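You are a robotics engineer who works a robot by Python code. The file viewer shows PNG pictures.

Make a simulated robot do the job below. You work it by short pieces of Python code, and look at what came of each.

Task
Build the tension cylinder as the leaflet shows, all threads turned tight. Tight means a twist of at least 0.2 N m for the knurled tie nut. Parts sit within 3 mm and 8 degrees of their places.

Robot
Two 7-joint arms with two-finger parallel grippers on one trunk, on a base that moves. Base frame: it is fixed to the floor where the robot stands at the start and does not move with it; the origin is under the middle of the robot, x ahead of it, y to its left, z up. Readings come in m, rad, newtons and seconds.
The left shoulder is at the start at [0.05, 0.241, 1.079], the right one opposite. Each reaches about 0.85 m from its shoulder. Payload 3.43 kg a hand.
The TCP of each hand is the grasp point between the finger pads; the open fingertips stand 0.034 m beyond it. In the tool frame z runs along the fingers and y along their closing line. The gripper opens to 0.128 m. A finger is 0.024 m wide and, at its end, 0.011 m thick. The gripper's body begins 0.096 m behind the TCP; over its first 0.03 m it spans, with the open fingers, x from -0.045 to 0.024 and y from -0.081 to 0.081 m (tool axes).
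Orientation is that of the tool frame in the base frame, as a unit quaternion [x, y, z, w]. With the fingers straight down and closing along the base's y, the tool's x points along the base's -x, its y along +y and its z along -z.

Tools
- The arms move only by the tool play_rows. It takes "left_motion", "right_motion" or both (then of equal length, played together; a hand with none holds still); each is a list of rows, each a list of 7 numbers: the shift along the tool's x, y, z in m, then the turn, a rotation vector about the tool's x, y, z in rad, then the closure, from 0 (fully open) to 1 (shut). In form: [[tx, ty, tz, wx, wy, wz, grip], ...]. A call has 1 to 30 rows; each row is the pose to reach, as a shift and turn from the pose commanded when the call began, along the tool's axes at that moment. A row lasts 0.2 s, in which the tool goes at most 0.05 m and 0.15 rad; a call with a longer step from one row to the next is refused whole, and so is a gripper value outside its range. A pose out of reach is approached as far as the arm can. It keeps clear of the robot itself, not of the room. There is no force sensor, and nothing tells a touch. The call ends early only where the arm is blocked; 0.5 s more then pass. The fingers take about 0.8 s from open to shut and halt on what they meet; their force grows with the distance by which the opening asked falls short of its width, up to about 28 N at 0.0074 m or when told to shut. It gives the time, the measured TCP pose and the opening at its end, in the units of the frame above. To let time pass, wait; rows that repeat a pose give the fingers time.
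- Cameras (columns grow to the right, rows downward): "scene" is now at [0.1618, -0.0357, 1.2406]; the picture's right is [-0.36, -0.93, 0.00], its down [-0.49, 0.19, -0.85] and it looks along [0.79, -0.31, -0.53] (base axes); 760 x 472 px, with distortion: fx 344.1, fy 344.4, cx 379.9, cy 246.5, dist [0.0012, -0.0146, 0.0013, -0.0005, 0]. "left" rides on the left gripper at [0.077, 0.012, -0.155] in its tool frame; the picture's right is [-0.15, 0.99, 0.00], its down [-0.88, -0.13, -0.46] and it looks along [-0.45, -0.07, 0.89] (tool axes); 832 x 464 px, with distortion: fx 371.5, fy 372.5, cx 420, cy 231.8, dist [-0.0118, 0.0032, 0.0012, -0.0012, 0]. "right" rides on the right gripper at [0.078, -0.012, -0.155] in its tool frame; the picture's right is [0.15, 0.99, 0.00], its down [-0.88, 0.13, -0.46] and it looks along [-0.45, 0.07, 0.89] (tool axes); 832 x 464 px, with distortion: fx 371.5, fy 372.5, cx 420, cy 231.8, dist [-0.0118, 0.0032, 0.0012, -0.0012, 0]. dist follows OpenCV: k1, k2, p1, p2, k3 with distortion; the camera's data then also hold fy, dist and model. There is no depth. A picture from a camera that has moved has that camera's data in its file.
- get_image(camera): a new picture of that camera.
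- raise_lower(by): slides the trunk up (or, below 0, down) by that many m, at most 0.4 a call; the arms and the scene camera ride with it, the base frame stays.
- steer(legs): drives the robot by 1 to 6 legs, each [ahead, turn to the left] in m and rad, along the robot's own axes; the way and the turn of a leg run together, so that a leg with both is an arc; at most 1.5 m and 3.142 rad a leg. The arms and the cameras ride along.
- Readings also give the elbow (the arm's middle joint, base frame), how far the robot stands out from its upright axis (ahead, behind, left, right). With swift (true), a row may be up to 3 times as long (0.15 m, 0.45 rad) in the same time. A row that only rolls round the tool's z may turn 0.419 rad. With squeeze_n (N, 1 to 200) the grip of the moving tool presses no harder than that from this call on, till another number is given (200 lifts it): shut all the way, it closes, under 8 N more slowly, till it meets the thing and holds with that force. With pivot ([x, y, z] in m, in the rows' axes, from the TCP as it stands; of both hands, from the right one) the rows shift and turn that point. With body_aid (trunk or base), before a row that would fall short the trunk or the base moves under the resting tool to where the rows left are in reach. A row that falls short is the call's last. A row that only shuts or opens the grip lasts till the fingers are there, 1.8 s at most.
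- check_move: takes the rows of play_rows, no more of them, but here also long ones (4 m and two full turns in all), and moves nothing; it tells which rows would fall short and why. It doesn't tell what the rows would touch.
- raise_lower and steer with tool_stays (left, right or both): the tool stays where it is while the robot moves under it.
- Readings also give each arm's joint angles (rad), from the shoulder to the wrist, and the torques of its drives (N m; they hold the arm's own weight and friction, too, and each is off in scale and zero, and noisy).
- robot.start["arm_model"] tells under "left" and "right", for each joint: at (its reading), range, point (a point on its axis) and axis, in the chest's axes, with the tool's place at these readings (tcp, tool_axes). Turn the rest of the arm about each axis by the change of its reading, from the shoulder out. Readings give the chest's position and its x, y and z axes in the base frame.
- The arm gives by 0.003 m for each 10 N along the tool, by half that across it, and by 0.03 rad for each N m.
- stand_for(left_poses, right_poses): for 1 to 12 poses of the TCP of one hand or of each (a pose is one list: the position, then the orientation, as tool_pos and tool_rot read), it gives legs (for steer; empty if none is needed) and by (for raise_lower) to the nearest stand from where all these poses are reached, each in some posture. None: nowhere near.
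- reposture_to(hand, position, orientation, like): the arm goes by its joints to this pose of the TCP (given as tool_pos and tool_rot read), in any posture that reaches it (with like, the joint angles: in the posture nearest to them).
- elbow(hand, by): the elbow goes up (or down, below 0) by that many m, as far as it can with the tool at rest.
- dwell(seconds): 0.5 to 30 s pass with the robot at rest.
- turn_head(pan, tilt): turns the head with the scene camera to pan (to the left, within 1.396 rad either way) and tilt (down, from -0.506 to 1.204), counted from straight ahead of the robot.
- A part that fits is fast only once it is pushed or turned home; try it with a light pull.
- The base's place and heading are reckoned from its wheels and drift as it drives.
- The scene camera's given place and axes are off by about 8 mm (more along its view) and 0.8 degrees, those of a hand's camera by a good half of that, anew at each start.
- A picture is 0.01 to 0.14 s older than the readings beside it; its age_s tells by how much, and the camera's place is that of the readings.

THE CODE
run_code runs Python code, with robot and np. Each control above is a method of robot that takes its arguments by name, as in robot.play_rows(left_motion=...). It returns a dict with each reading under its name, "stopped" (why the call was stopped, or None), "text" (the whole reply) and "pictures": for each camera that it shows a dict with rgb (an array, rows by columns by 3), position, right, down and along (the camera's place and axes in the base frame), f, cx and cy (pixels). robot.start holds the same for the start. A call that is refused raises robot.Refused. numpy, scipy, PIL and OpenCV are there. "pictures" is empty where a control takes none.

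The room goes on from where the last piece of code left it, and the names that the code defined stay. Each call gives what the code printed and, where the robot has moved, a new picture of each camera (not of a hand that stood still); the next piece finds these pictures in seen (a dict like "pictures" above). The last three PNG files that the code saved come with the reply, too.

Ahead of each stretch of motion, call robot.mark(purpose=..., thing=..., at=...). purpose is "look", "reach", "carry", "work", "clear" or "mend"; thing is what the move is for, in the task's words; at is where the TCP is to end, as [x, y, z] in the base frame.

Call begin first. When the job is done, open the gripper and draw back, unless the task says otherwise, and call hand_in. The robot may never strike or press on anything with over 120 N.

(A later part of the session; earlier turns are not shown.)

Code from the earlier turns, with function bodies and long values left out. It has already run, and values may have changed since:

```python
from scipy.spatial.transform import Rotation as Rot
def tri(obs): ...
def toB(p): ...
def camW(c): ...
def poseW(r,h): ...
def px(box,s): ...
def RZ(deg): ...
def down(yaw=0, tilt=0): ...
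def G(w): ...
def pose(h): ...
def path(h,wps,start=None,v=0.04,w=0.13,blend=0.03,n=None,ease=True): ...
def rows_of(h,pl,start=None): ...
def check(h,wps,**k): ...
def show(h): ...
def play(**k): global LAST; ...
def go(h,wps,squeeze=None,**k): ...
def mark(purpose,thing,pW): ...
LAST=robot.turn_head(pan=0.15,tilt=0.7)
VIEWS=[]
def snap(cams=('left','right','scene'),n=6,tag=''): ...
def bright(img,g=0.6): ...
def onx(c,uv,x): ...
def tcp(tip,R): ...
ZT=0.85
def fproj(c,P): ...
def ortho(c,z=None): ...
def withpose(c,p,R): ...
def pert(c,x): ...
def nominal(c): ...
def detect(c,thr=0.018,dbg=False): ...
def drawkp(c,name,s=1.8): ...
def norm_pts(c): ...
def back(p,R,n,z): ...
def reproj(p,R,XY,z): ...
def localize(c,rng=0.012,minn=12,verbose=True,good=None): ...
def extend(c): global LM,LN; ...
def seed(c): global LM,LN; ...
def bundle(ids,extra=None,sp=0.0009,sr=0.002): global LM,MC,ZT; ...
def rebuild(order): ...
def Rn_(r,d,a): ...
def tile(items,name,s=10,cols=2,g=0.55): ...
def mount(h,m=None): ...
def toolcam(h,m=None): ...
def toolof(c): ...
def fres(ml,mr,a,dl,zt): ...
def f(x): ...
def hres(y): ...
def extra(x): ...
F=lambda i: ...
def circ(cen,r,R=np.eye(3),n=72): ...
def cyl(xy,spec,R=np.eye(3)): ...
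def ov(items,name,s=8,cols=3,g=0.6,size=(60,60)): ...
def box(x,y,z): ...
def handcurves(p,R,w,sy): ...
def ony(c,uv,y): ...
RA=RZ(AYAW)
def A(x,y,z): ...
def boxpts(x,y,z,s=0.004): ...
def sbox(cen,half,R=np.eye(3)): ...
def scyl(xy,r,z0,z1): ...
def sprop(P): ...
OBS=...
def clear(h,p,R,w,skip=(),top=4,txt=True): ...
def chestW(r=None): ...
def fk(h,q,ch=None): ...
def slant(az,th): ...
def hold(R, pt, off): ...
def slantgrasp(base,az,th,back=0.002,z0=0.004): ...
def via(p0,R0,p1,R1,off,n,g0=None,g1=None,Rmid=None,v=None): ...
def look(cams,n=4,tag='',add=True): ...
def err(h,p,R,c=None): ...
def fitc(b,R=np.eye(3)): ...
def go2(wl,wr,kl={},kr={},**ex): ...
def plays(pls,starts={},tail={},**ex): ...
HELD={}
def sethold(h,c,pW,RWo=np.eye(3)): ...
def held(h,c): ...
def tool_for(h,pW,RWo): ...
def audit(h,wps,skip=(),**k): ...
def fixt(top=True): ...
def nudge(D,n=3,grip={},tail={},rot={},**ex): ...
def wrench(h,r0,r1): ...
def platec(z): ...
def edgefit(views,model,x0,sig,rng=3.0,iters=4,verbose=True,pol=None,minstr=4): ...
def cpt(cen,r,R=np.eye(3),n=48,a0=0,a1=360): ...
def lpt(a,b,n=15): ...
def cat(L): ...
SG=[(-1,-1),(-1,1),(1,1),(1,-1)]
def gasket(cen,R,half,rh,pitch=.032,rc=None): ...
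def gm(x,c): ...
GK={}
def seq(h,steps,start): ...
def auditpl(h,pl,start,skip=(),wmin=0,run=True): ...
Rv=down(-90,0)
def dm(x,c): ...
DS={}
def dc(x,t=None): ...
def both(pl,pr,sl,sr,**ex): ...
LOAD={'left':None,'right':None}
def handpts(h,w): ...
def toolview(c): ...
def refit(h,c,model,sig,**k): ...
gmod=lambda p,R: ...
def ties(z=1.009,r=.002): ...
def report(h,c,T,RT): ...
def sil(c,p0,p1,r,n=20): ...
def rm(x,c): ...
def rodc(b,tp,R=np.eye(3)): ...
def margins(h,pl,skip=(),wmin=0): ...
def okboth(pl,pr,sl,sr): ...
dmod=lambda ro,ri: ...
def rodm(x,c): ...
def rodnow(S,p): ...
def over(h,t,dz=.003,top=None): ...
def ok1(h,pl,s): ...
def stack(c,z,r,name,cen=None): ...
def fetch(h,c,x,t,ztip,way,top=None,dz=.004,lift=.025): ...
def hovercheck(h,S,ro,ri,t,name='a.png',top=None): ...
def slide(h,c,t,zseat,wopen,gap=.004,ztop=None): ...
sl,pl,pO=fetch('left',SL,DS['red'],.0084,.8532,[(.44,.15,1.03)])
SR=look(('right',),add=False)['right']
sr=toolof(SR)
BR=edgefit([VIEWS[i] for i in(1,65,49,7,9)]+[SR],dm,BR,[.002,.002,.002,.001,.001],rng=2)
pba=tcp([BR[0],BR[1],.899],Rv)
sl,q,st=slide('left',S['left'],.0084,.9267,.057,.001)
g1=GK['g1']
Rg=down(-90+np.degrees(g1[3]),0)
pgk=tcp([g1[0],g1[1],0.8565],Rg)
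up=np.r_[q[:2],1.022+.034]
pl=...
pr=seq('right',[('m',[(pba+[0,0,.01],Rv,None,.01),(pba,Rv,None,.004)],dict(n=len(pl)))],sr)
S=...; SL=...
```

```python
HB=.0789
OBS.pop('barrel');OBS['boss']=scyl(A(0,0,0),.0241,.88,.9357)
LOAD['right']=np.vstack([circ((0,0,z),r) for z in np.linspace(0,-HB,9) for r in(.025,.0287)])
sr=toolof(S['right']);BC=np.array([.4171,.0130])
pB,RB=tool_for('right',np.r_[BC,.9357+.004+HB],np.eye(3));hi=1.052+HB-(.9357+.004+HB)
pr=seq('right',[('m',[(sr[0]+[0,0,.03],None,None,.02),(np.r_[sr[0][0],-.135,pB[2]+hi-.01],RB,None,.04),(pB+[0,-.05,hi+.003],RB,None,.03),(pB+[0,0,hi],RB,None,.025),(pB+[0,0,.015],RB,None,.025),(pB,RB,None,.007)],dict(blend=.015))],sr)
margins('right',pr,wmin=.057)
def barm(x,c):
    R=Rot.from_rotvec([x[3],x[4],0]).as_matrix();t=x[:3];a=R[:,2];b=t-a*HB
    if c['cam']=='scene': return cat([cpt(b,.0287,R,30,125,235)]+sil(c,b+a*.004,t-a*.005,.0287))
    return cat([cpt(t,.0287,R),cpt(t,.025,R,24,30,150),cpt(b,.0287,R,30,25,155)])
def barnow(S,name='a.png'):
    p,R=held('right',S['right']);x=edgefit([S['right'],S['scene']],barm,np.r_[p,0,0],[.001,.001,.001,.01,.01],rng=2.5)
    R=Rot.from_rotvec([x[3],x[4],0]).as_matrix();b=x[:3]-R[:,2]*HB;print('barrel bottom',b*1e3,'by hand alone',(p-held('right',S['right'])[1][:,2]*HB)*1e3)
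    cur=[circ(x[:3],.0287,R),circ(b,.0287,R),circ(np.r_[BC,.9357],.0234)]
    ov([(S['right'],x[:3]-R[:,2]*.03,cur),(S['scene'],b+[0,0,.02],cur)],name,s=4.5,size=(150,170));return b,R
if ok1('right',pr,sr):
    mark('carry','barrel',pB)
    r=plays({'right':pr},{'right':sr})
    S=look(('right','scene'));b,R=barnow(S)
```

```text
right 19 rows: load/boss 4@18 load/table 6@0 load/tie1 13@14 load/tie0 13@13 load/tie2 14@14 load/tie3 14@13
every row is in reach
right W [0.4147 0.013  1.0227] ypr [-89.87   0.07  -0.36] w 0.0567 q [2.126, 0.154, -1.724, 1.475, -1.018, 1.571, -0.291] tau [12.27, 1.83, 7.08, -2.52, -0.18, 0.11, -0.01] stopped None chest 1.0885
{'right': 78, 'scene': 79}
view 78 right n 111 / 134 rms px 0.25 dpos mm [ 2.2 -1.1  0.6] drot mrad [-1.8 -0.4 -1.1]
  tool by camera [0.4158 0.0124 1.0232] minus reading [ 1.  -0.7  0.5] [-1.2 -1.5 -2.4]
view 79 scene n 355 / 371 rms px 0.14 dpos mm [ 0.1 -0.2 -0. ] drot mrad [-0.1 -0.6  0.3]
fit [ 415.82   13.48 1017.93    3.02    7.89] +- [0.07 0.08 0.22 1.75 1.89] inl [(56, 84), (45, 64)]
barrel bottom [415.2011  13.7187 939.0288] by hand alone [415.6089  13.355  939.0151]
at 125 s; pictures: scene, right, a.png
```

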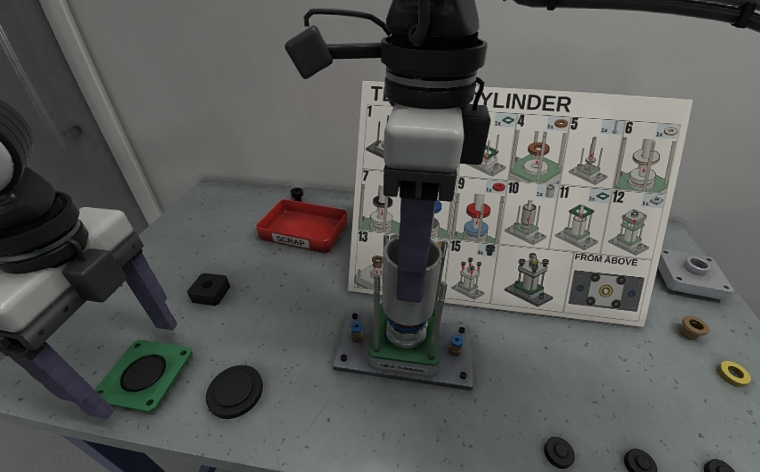

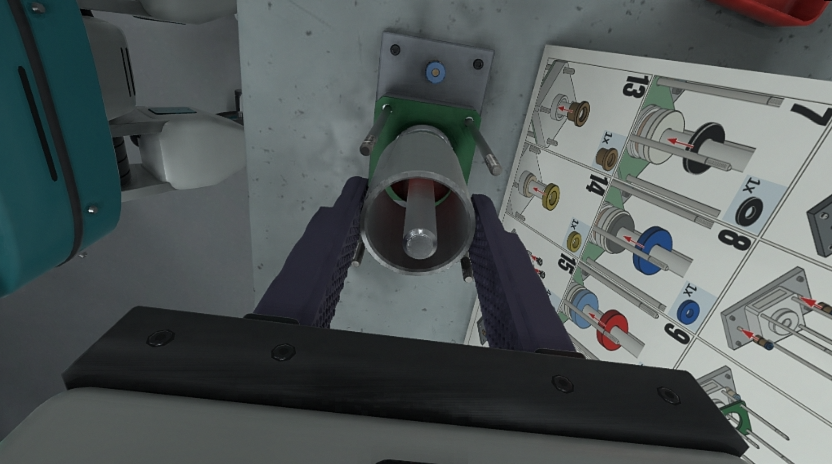

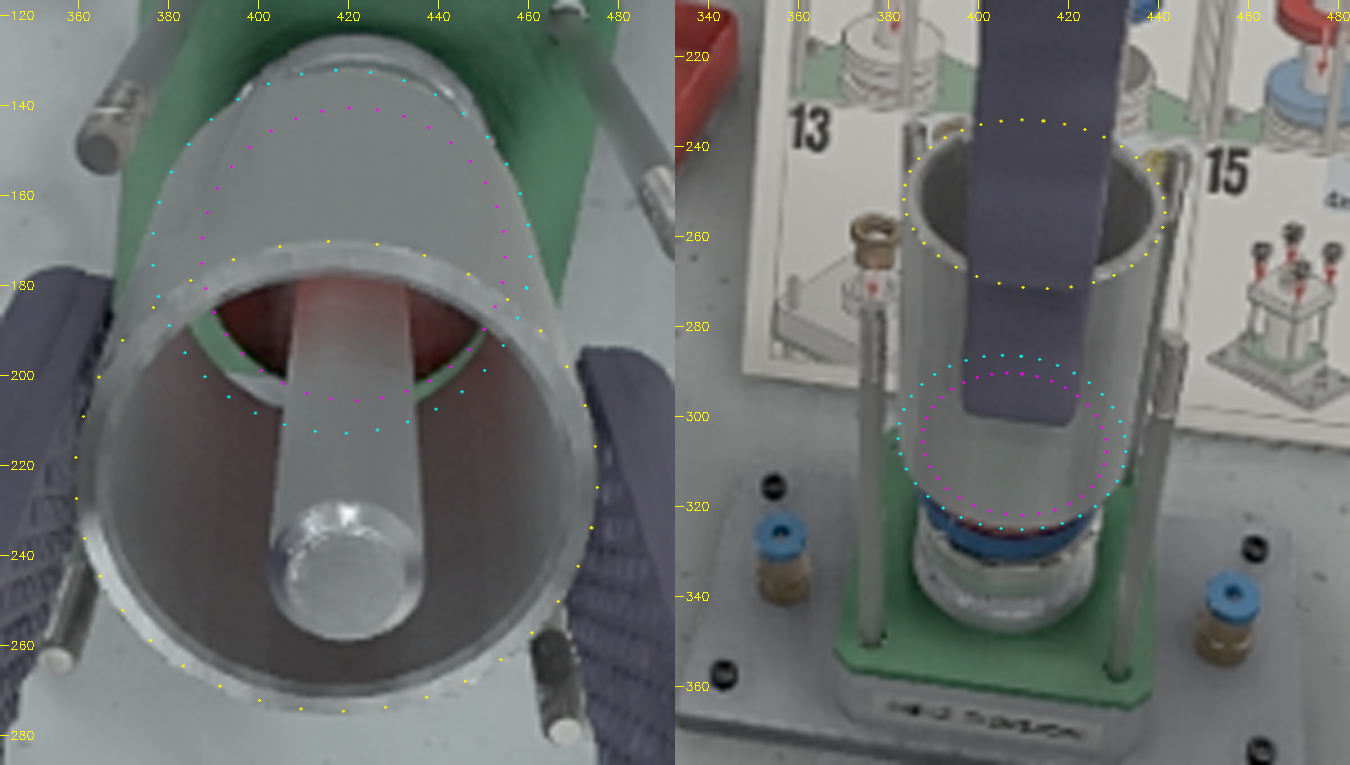

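```python
REF=LAST;d=np.r_[BC-np.array([.4154,.0135]),0]
mark('carry','barrel',pose('right')[0]+[0,0,-.0515])
r=nudge({'right':[d+[0,0,-.001],d+[0.0002,-.0002,-.053]]},[1,11])
S=look(('right','scene'));b,R=barnow(S);print(wrench('right',REF,LAST).round(2))
```

```text
right W [0.4167 0.0113 0.9722] ypr [-90.13   0.06  -0.1 ] w 0.0567 q [2.065, 0.162, -1.789, 1.55, -1.077, 1.463, -0.264] tau [10.01, 1.97, 5.45, -1.17, -0.27, -0.35, 0.01] stopped None chest 1.0875
{'right': 80, 'scene': 81}
view 80 right n 77 / 88 rms px 0.26 dpos mm [ 0.8 -1.   0.1] drot mrad [-0.5  0.3  1.1]
  tool by camera [0.418  0.0115 0.9728] minus reading [1.4 0.3 0.6] [-0.2 -1.6  2.1]
view 81 scene n 378 / 387 rms px 0.14 dpos mm [ 0.2 -0.1  0. ] drot mrad [-0.1 -0.3  0.3]
fit [417.99  12.89 968.25  -1.49   2.59] +- [0.08 0.09 0.21 1.31 1.82] inl [(68, 87), (55, 66)]
barrel bottom [417.789   12.7756 889.3526] by hand alone [418.2767  12.6073 888.7006]
[ 0.41  0.82 -6.93  0.12 -0.06 -0.01]
at 128 s; pictures: scene, right, a.png
```

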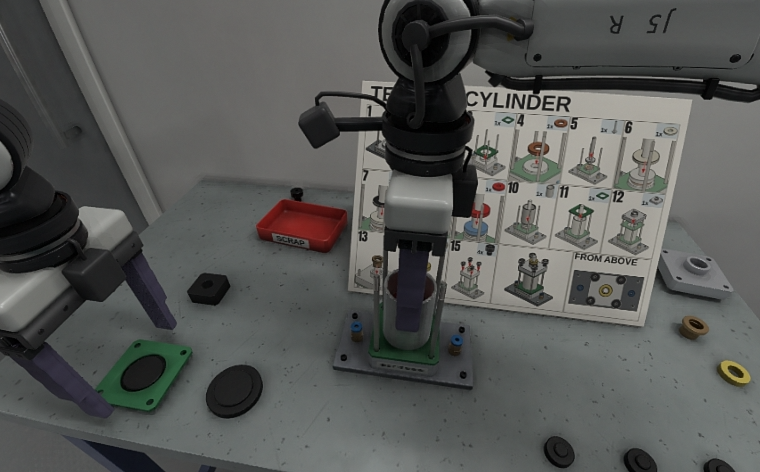

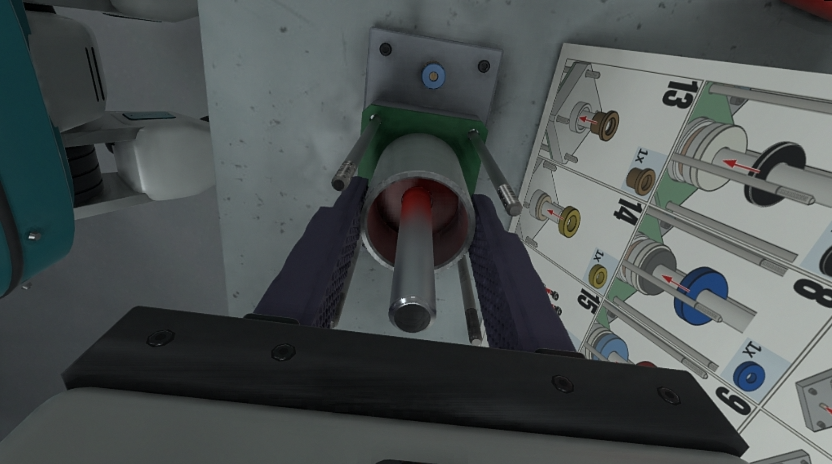

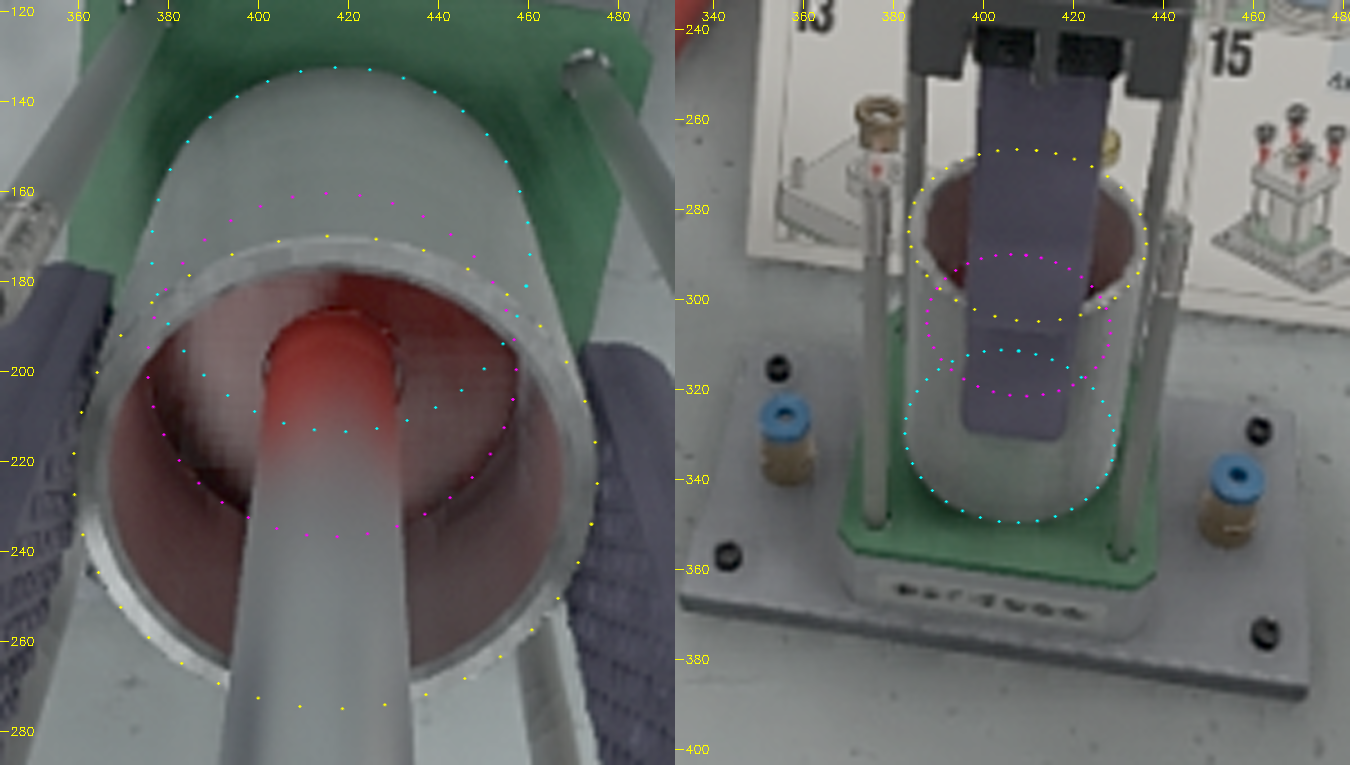

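```python
SR=S['right'];cr=(toolof(SR)[0]+[0,0,-.003],toolof(SR)[1])
b=px((400,110),5);d=px((130,170),4)
h1=tri([(F(6),b(509,241)),(F(9),d(257,461)),(F(39),(769,347))]);h2=tri([(F(6),b(197,148)),(F(9),d(383,390)),(F(39),(780,420))]);h3=tri([(F(6),b(103,419)),(F(9),d(298,349))]);bo=tri([(F(6),b(302,361)),(F(9),d(273,383)),(F(39),(788,398))])
print(h1,h2,h3,bo)
cc=(h1[0]+h3[0])/2;yaw=np.arctan2(*(h3[0]-h2[0])[[1,0]])
def capm(x,c):
    R=RZ(np.degrees(x[3]));return cat([gasket(x[:3],R,x[4],x[5]),cpt(x[:3]+[0,0,x[6]],x[7]),cpt(x[:3]+[0,0,x[6]],x[8])])
CP=edgefit([VIEWS[i] for i in(6,9,39,44,7)],capm,np.r_[cc,yaw,.0405,.0035,bo[0][2]-cc[2],.0155,.012],[.002,.002,.002,.03,.001,.0005,.002,.002,.002],rng=2.5,iters=5)
Rc_=RZ(np.degrees(CP[3]))
def sq(c,R,h): return np.array([c+R@[a*h,b_*h,0] for a,b_ in SG+SG[:1]])
cur=[np.repeat(capm(CP,0)[0],2,0),sq(CP[:3]-[0,0,.02],Rc_,.041),sq(np.r_[CP[:2],ZT],Rc_,.041)]
ov([(VIEWS[i],CP[:3]-[0,0,.01],cur) for i in(6,9,39,7)],'a.png',s=5.5,size=(125,115),cols=2)
t=tri([(F(61),(729.5,208)),(F(6),(547,68)),(F(9),(226,307))]);print(t)
BU=edgefit([VIEWS[i] for i in(61,6,9,39,44,1)],dm,np.r_[t[0],.0155,.0085],[.002,.002,.002,.002,.002],rng=2.5)
t=tri([(F(61),(606,220)),(F(1),(203,125)),(F(9),(267,313.5))]);print(t)
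YE=edgefit([VIEWS[i] for i in(61,9,44,1,7)],dm,np.r_[t[0],.0165,.0085],[.002,.002,.002,.002,.002],rng=2.5)
ov([(VIEWS[i],BU[:3]-[0,0,.006],dc(BU,.004)+[circ(np.r_[BU[:2],ZT],.0115)]) for i in(61,9,7)]+[(VIEWS[i],YE[:3],dc(YE,YE[2]-ZT)) for i in(61,9,44)],'b.png',s=6,size=(80,80))
```

```text
(array([ 0.5857, -0.388 ,  0.8771]), [array([0. , 0.1]), array([0., 0.]), array([-0. ,  0.1])]) (array([ 0.5795, -0.4425,  0.8911]), [array([ 8.9, 10.9]), array([-6.3, -4.2]), array([-45. ,  -6.8])]) (array([ 0.6401, -0.4599,  0.8774]), [array([0.1, 0.2]), array([0.1, 0. ])]) (array([ 0.6128, -0.4236,  0.8882]), [array([0.1, 0.2]), array([-0.2, -0.1]), array([-1.1, -0.2])])
fit [ 613.07 -423.72  876.96 -308.38   39.63    4.26   11.56   15.72   11.48] +- [0.09 0.06 0.09 2.25 0.11 0.09 0.08 0.06 0.05] inl [(110, 145), (93, 160), (90, 133), (51, 88), (94, 139)]
(array([ 0.5001, -0.3722,  0.8709]), [array([-1.1,  0.2]), array([-0.2, -0.7]), array([-0.7, -0.1])])
fit [ 501.16 -373.    870.58   14.82    8.44] +- [0.09 0.06 0.1  0.04 0.05] inl [(60, 72), (39, 72), (49, 58), (62, 71), (58, 72), (58, 67)]
(array([ 0.4392, -0.396 ,  0.859 ]), [array([0.1, 0.8]), array([-0.5, -0.6]), array([-0.5,  0.4])])
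fit [ 440.05 -396.54  858.86   15.82    8.47] +- [0.1  0.1  0.15 0.04 0.05] inl [(70, 72), (65, 72), (64, 69), (71, 72), (70, 72)]
at 128 s; pictures: a.png, b.png
```

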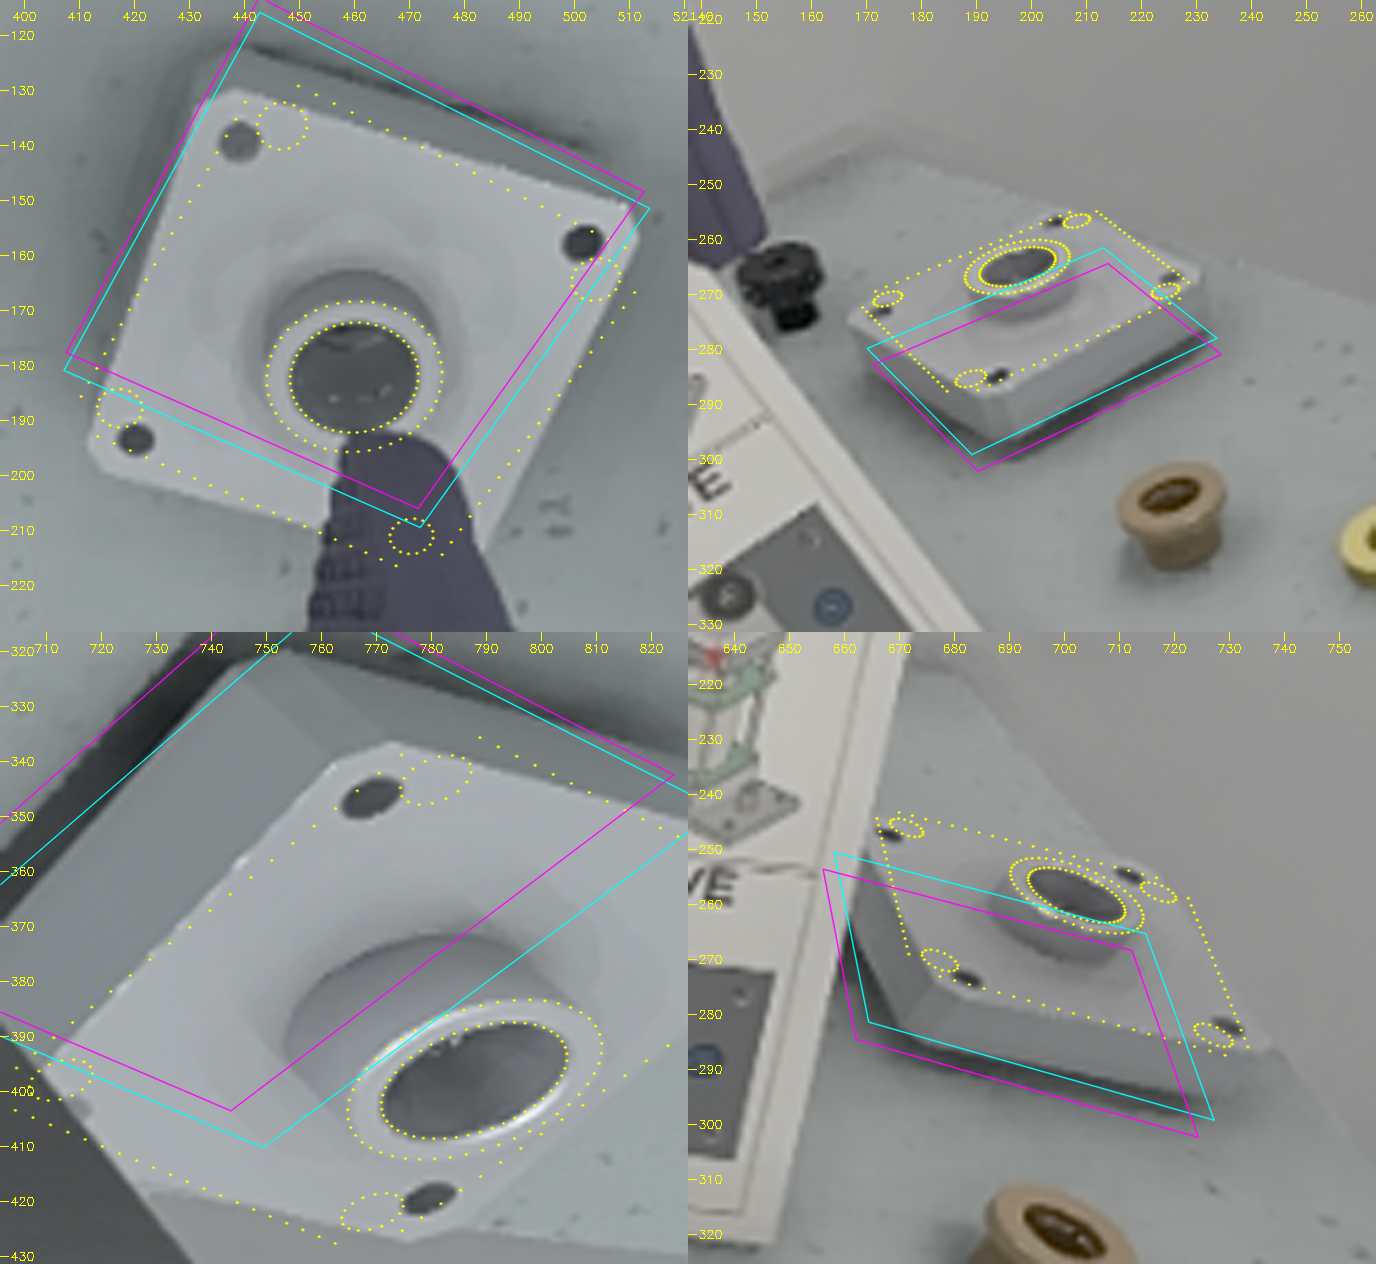

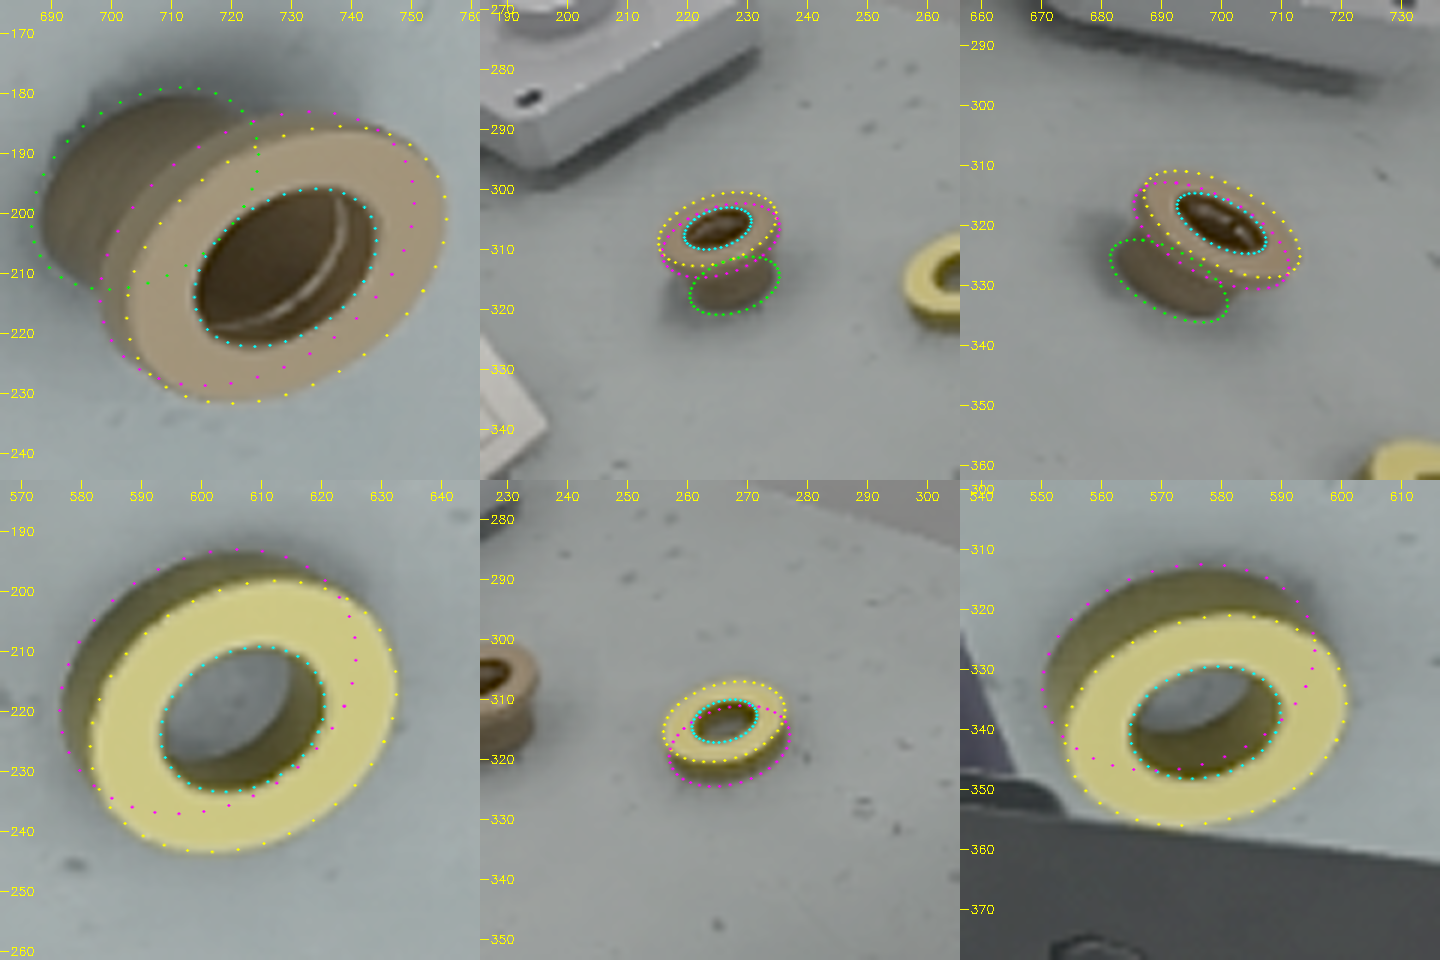

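```python
CP=edgefit([VIEWS[i] for i in(6,9,39,44,7)],capm,np.r_[.6129,-.4239,.8772,np.radians(-7.9),.0408,.0035,.0113,.0157,.0115],[.001,.001,.001,.02,.001,.0005,.001,.001,.001],rng=2.5,iters=5)
Rc_=RZ(np.degrees(CP[3]))
cur=[np.repeat(capm(CP,0)[0],2,0),sq(CP[:3]-[0,0,.02],Rc_,.041),circ(np.r_[CP[:2],ZT],.024)]
ov([(VIEWS[i],CP[:3]-[0,0,.01],cur) for i in(6,9)],'a.png',s=5.5,size=(125,115),cols=2)
OBS['cap']=sbox(CP[:3]-[0,0,.0135],[.041,.041,.0135],Rc_);OBS['bush']=scyl(BU,.015,.85,.871);OBS['yellow']=scyl(YE,.016,.85,.859)
OBS['barrel']=scyl(A(0,0,0),.0287,.88,.9675);LOAD['right']=None
Rcp=down(-90+np.degrees(CP[3]));pcp=hold(Rcp,np.r_[CP[:2],.860],(.006,0,.034))
sr=cr;q=cr[0]+[0,0,.003];up=np.r_[q[:2],1.022+.034]
pr=seq('right',[('m',[(q,None,None,.004)],dict(ease=False)),('g',G(.068)),('m',[(up,None,None,.04),(up+[0,-.08,.005],Rv,None),(np.array([.47,-.36,1.0]),Rcp,G(.1),.045),(pcp+[-.06,-.02,.06],Rcp,G(.1),.04),(pcp+[0,0,.035],Rcp,G(.1),.02)],dict(blend=.02))],sr)
SL=look(('left',),add=False)['left'];sl=toolof(SL)
HELD['left']=(Rg.T@(np.r_[g1[:2],.8619]-pgk),Rg.T@RZ(np.degrees(g1[3])));LOAD['left']=boxpts((-.041,.041),(-.041,.041),(-.004,0));LOAD['left']=LOAD['left'][np.linalg.norm(LOAD['left'][:,:2],axis=1)>.0244];OBS.pop('g1')
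pT,RT=tool_for('left',A(0,0,1.009+.004+.004),RA)
pl=seq('left',[('m',[(pgk+[0,0,.008],Rg,None,.008),(pgk,Rg,None,.004)],dict(ease=False)),('g',1.),
  ('m',[(pgk+[0,0,.025],None,None,.012),(np.array([.36,.18,pT[2]+.035]),RT,None),(pT+[0,0.03,.045],RT,None,.035),(pT+[0,0,.04],RT,None,.02),(pT+[0,0,.01],RT,None,.015),(pT,RT,None,.007)],dict(blend=.015))],sl)
margins('left',pl,wmin=.081);margins('right',pr[1:],wmin=.057);print(clear('right',pcp,Rcp,.1));print(okboth(pl,pr,sl,sr))
```

```text
fit [ 613.03 -423.71  876.96 -135.64   41.03    3.53   11.59   15.71   11.48] +- [0.07 0.04 0.05 1.17 0.04 0.05 0.05 0.06 0.05] inl [(206, 214), (164, 194), (162, 185), (113, 134), (156, 180)]
{'left': 82}
view 82 left n 106 / 111 rms px 0.31 dpos mm [ 1.5 -0.9  0.7] drot mrad [-1.2  1.5 -0.6]
  tool by camera [0.3286 0.317  0.9131] minus reading [ 0.6 -0.8  1.1] [ 1.5  2.  -0.4]
left 24 rows: load/tie0 4@23 load/tie1 4@23 load/tie2 4@23 load/tie3 4@23 tip/table 6@3 load/table 8@3
right 20 rows: tip/barrel 5@0 tip/boss 10@0 finger/barrel 13@0 tip/tie0 13@3 tip/tie3 14@3 finger/tie0 16@0
tip/cap 9 tip/table 10 cam/card 15 finger/cap 26
every row is in reach
True
at 128 s; pictures: scene, a.png
```

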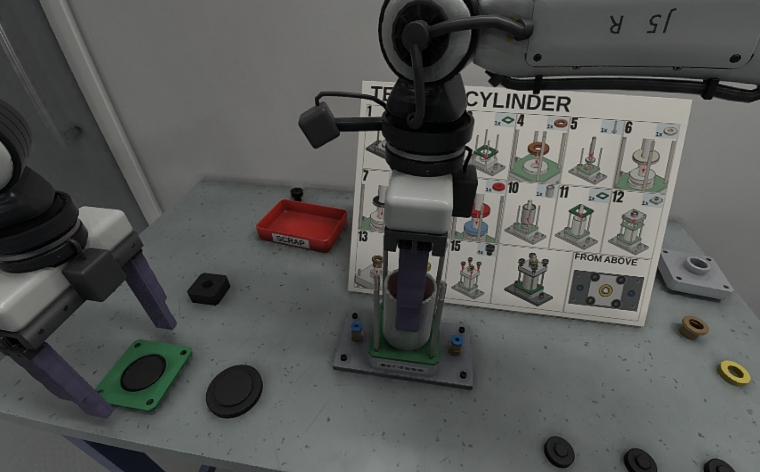

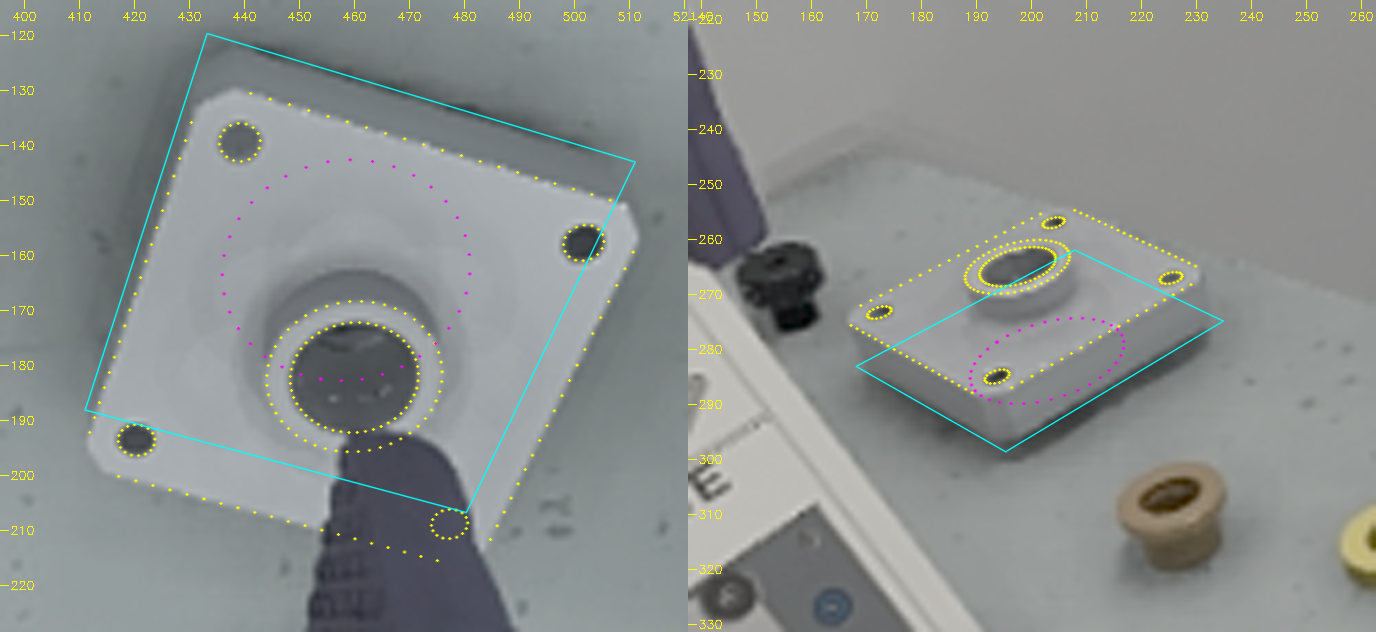

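```python
def gidx(pl,g0):
    for i,(p,R,g) in enumerate(pl):
        if i>0 and np.allclose(p,pl[i-1][0]) and abs(g-pl[i-1][2])>1e-6: return i
def align(pl,pr):
    i,j=gidx(pl,0),gidx(pr,0)
    if i>j: pr=pr[:j]+[pr[j-1]]*(i-j)+pr[j:]
    else: pl=pl[:i]+[pl[i-1]]*(j-i)+pl[i:]
    return pl,pr
pl,pr=align(pl,pr);print(len(pl),len(pr),gidx(pl,0),gidx(pr,0))
print(min(d for p,R,g in pl for d,n,o in clear('left',p,R,.081,txt=False) if o=='prod'))
if okboth(pl,pr,sl,sr):
    mark('carry','second gasket',pT)
    r=both(pl,pr,sl,sr)
    S=look(('left','right','scene'));SR=S['right'];err('right',pcp+[0,0,.035],Rcp,SR)
    gmod=lambda p,R:gasket(p,R,.0409,.00345,.032)
    hp,hR=refit('left',S['left'],gmod,[.0015,.0015,.0005,.004,.004,.01],rng=4);HELD['left']=(hp,hR)
    p,R=report('left',S['left'],A(0,0,1.013),RA)
    x=edgefit([S['left'],S['scene']],lambda x,c:gasket(x[:3],Rot.from_rotvec(x[3:]).as_matrix(),.0409,.00345),np.r_[p,Rot.from_matrix(R).as_rotvec()],[.001,.001,.001,.01,.01,.01],rng=2);print((x[:3]-A(0,0,1.013))*1e3)
    ov([(S['left'],p,[np.repeat(gmod(p,R)[0],2,0)]+ties())],'a.png',s=5,size=(220,190))
    ov([(S['scene'],p,[np.repeat(gmod(p,R)[0],2,0)]+ties())],'b.png',s=7,size=(150,120))
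```

```text
24 24 4 4
0.01684975259598434
every row is in reach
left W [0.419  0.0142 1.0478] ypr [-90.23  -0.2   -0.11] w 0.081 q [2.176, 0.227, -1.73, 1.487, 2.161, -1.611, -0.351] tau [12.25, 3.69, 5.55, -3.31, -0.1, 0.06, 0.0] stopped None chest 1.0875
right W [ 0.612  -0.4282  0.9276] ypr [-97.51   0.2   -0.16] w 0.0998 q [1.789, 0.569, -1.876, 0.531, -1.316, 1.635, -1.496] tau [15.73, -1.05, 4.42, -0.09, -0.21, -0.04, 0.04] stopped None chest 1.0875
{'left': 83, 'right': 84, 'scene': 85}
view 83 left n 70 / 74 rms px 0.19 dpos mm [0.6 0.7 0.1] drot mrad [ 1.1  1.  -0. ]
  tool by camera [0.4196 0.0135 1.0476] minus reading [ 0.6 -0.7 -0.2] [ 0.6  1.5 -1.9]
view 84 right n 122 / 150 rms px 0.24 dpos mm [ 0.5 -0.2  1.2] drot mrad [ 0.3  0.5 -2.3]
  tool by camera [ 0.6119 -0.4289  0.9289] minus reading [-0.1 -0.7  1.3] [-2.2 -1.1 -2.3]
view 85 scene n 410 / 438 rms px 0.15 dpos mm [ 0.1 -0.1 -0. ] drot mrad [-0.1 -0.5  0.3]
right err mm [-0.3  0.7 -0.1] mrad [1.7 1.1 2.2]
fit [-0.05  0.18 -1.04 -3.96 -0.72  1.1 ] +- [0.06 0.09 0.2  2.83 3.42 1.6 ] inl [(80, 121)]
left part minus place mm [2.05 0.8  4.93] mrad [-6.9  2.8 -1.2]
fit [ 419.44   13.41 1017.46  -12.55    2.66   -4.27] +- [0.05 0.06 0.11 2.9  2.99 1.38] inl [(86, 122), (79, 96)]
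[2.0371 0.6121 4.4598]
at 134 s; pictures: scene, right, left, a.png, b.png
```

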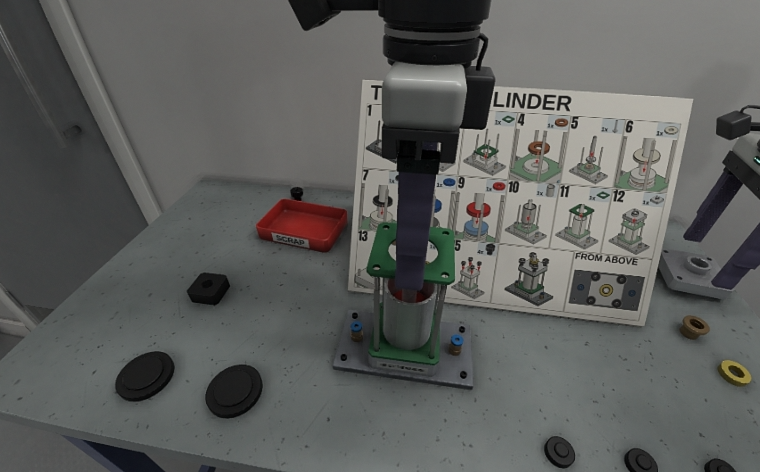

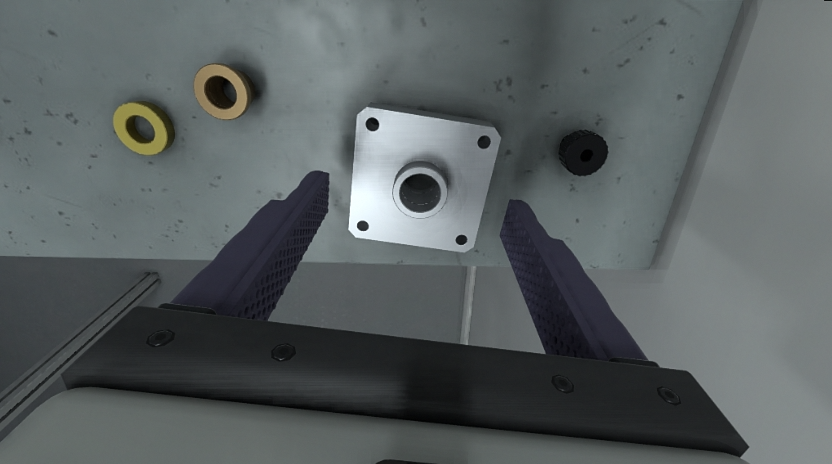

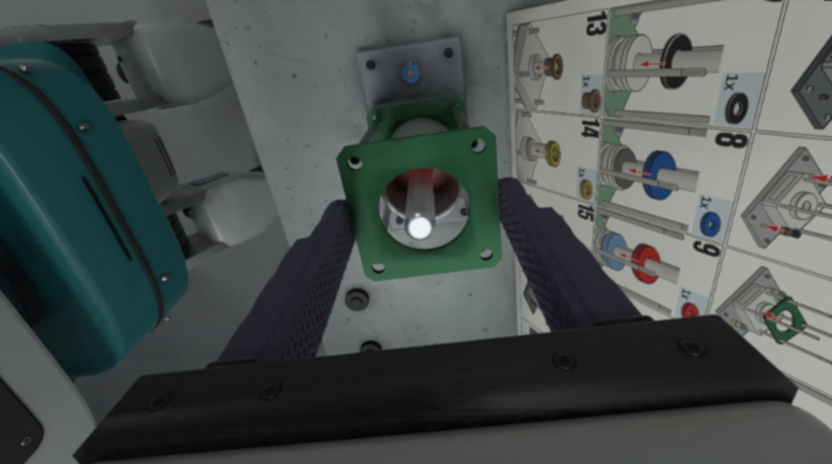

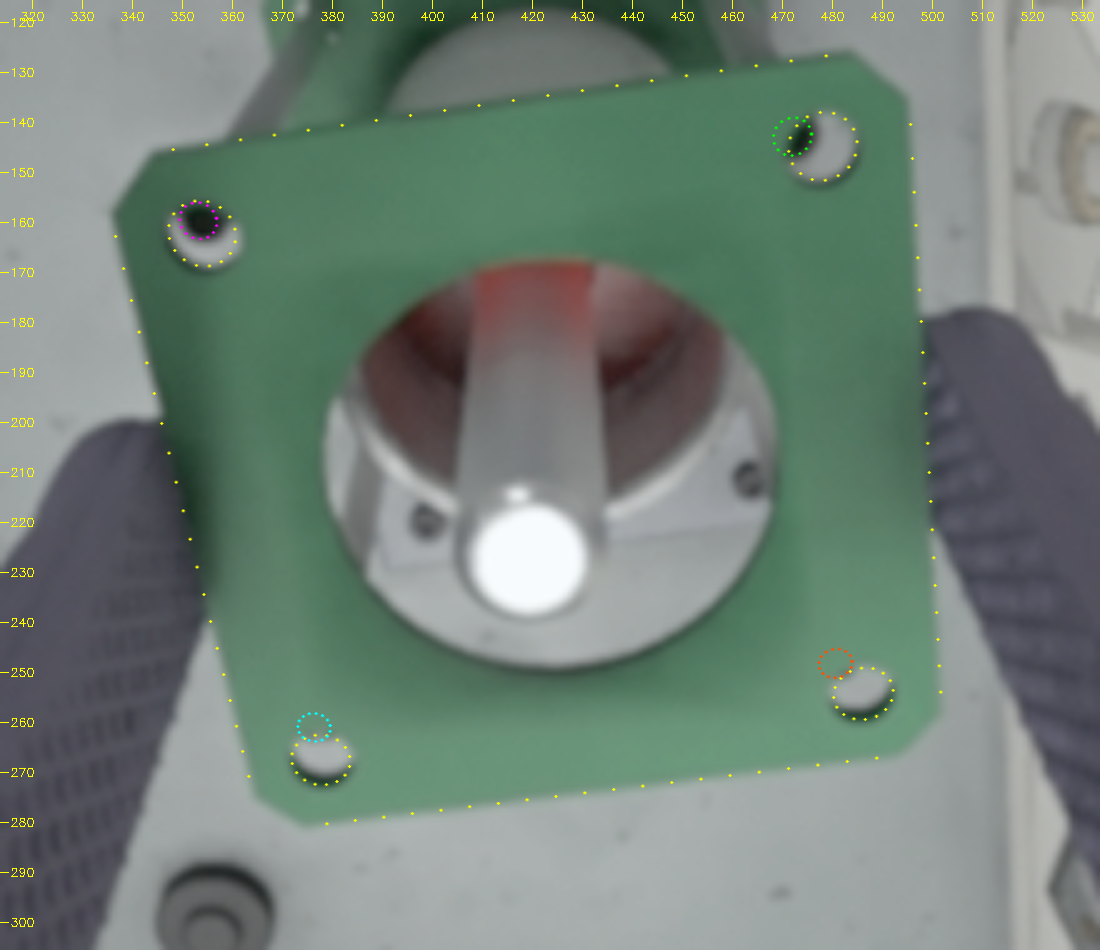

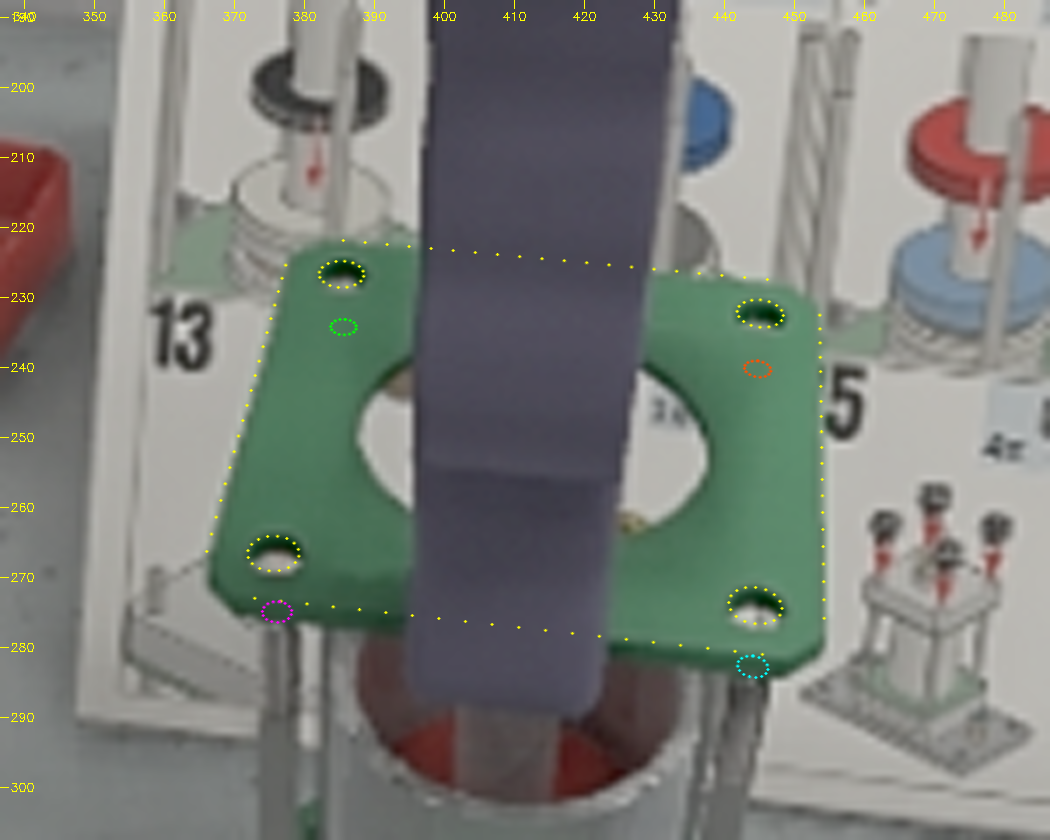

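```python
mark('carry','second gasket',pose('left')[0]+[0,0,-.046])
r=nudge({'left':[-.00205,-.0007,-.0028]},2,rot={'left':[0,0,.002]})
S=look(('left',));p,R=report('left',S['left'],A(0,0,1.013),RA)
```

```text
left W [0.4163 0.0139 1.0427] ypr [-90.23  -0.2   -0.11] w 0.081 q [2.173, 0.232, -1.73, 1.506, 2.157, -1.602, -0.339] tau [12.42, 3.8, 5.77, -3.38, -0.01, 0.09, 0.03] stopped None chest 1.0875
{'left': 86}
view 86 left n 68 / 69 rms px 0.15 dpos mm [1.1 0.5 1.8] drot mrad [ 1.4  1.2 -1.7]
  tool by camera [0.417  0.0137 1.0436] minus reading [ 0.8 -0.3  0.9] [ 1.3  1.6 -1.6]
left part minus place mm [-0.52  0.99  0.97] mrad [-6.2  2.9 -1. ]
at 134 s; pictures: scene, left
```

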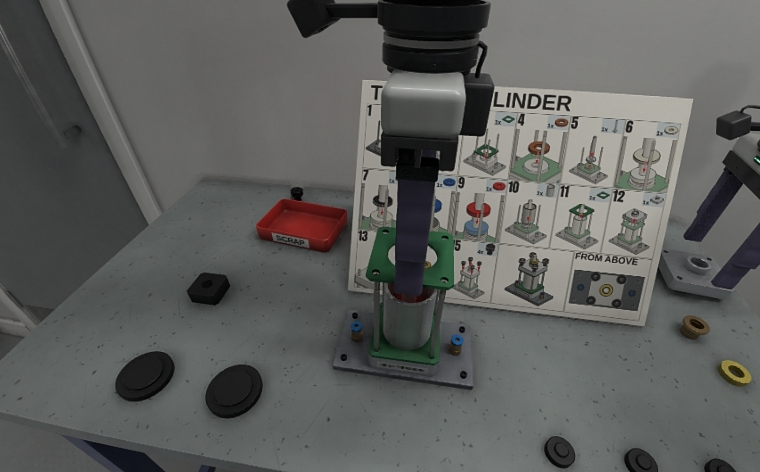

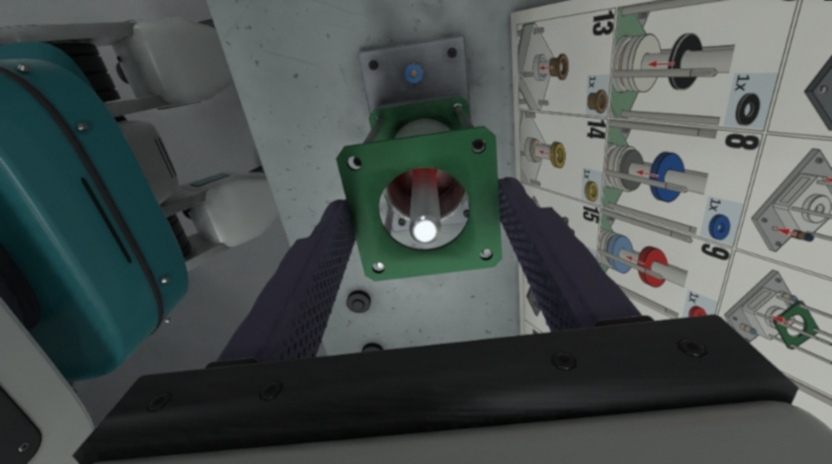

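```python
REF=LAST;sl=toolof(S['left']);sr=toolof(look(('right',),add=False)['right'])
CP=edgefit([VIEWS[i] for i in(6,9,39,44,84)],capm,CP,[.001,.001,.001,.02,.001,.0005,.001,.001,.001],rng=2)
Rcp=down(-90+np.degrees(CP[3]));pcp=hold(Rcp,np.r_[CP[:2],.861],(.006,0,.034))
d=np.array([.0005,-.001,0])
pl=seq('left',[('m',[(sl[0]+d,None,None,.002)],dict(ease=False)),('m',[(sl[0]+d+[0,0,-.009],None,None,.003),(sl[0]+d+[0,0,-.036],None,None,.012),(sl[0]+d+[0,0,-.0422],None,None,.005)],dict(ease=False,blend=.001))],sl)
pr=seq('right',[('m',[(pcp+[0,0,.01],Rcp,None,.008),(pcp,Rcp,None,.004)],dict(n=len(pl)))],sr);pr.append(pr[-1][:2]+(1.,))
if okboth(pl,pr,sl,sr):
    r=both(pl,pr,sl,sr)
    S=look(('left','right','scene'));refit('left',S['left'],gmod,[.001,.001,.001,.02,.02,.01]);p,R=report('left',S['left'],A(0,0,.9714),RA);print(wrench('left',REF,LAST).round(2));err('right',pcp,Rcp,S['right'])
    ov([(S['scene'],p,[np.repeat(gmod(p,R)[0],2,0)]+ties())],'b.png',s=6,size=(150,120))
    xc=edgefit([S['right']],capm,CP,[.002,.002,.0001,.02,.00005,.00005,.00005,.00005,.00005],rng=3);sethold('right',S['right'],xc[:3],RZ(np.degrees(xc[3])))
    ov([(S['right'],xc[:3],[np.repeat(capm(xc,0)[0],2,0)])],'a.png',s=4.5,size=(220,200))
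```

```text
{'right': 87}
view 87 right n 139 / 147 rms px 0.26 dpos mm [-0.1 -0.3  1.2] drot mrad [-0.3 -0.9 -0.4]
  tool by camera [ 0.6121 -0.4289  0.9292] minus reading [-0.  -0.7  1.2] [-0.7  1.3 -1.9]
fit [ 612.97 -423.81  877.   -137.01   40.95    3.58   11.59   15.63   11.61] +- [0.03 0.03 0.04 0.85 0.03 0.03 0.05 0.05 0.04] inl [(205, 215), (163, 195), (158, 185), (109, 136), (188, 240)]
every row is in reach
left W [0.4157 0.0125 1.0181] ypr [-90.23  -0.81   0.73] w 0.081 q [2.143, 0.243, -1.756, 1.564, 2.119, -1.532, -0.314] tau [0.65, -2.2, -2.82, 2.4, 0.14, 0.37, -0.02] stopped None chest 1.0875
right W [ 0.6125 -0.4283  0.8943] ypr [-97.77  -0.05  -0.15] w 0.0815 q [1.73, 0.581, -1.873, 0.555, -1.321, 1.576, -1.48] tau [14.91, -1.18, 4.57, 0.19, 0.1, -0.42, 0.11] stopped None chest 1.0875
{'left': 88, 'right': 89, 'scene': 90}
view 88 left n 60 / 60 rms px 0.14 dpos mm [ 0.9  0.9 -0.5] drot mrad [ 1.5  0.6 -0. ]
  tool by camera [0.4162 0.0118 1.0192] minus reading [ 0.5 -0.6  1.1] [ 2.1  0.7 -0.3]
view 89 right n 110 / 134 rms px 0.29 dpos mm [ 0.5 -0.4  0.5] drot mrad [-0.2 -1.7 -1. ]
  tool by camera [ 0.612  -0.4287  0.8964] minus reading [-0.5 -0.5  2.1] [-0.9 -2.1 -0.7]
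view 90 scene n 404 / 413 rms px 0.16 dpos mm [ 0.3 -0.2  0. ] drot mrad [ 0.  -0.3  0.3]
fit [-0.06  0.24  2.95 -8.12  9.54 -2.61] +- [0.07 0.1  0.22 4.05 6.35 1.86] inl [(75, 120)]
left part minus place mm [-0.86 -1.13 18.12] mrad [-16.  -12.6   0.3]
[ -0.59  -2.48 -33.55   0.17  -0.15  -0.06]
right err mm [-0.2  1.   1.4] mrad [-1.5  0.7  0.8]
fit [ 612.65 -423.57  876.97 -140.96   40.94    3.64   11.59   15.62   11.7 ] +- [0.03 0.05 0.09 1.01 0.03 0.03 0.05 0.04 0.04] inl [(196, 237)]
right in hand [ 5.2597 -0.0039 19.4397]
at 138 s; pictures: scene, right, left, b.png, a.png
```

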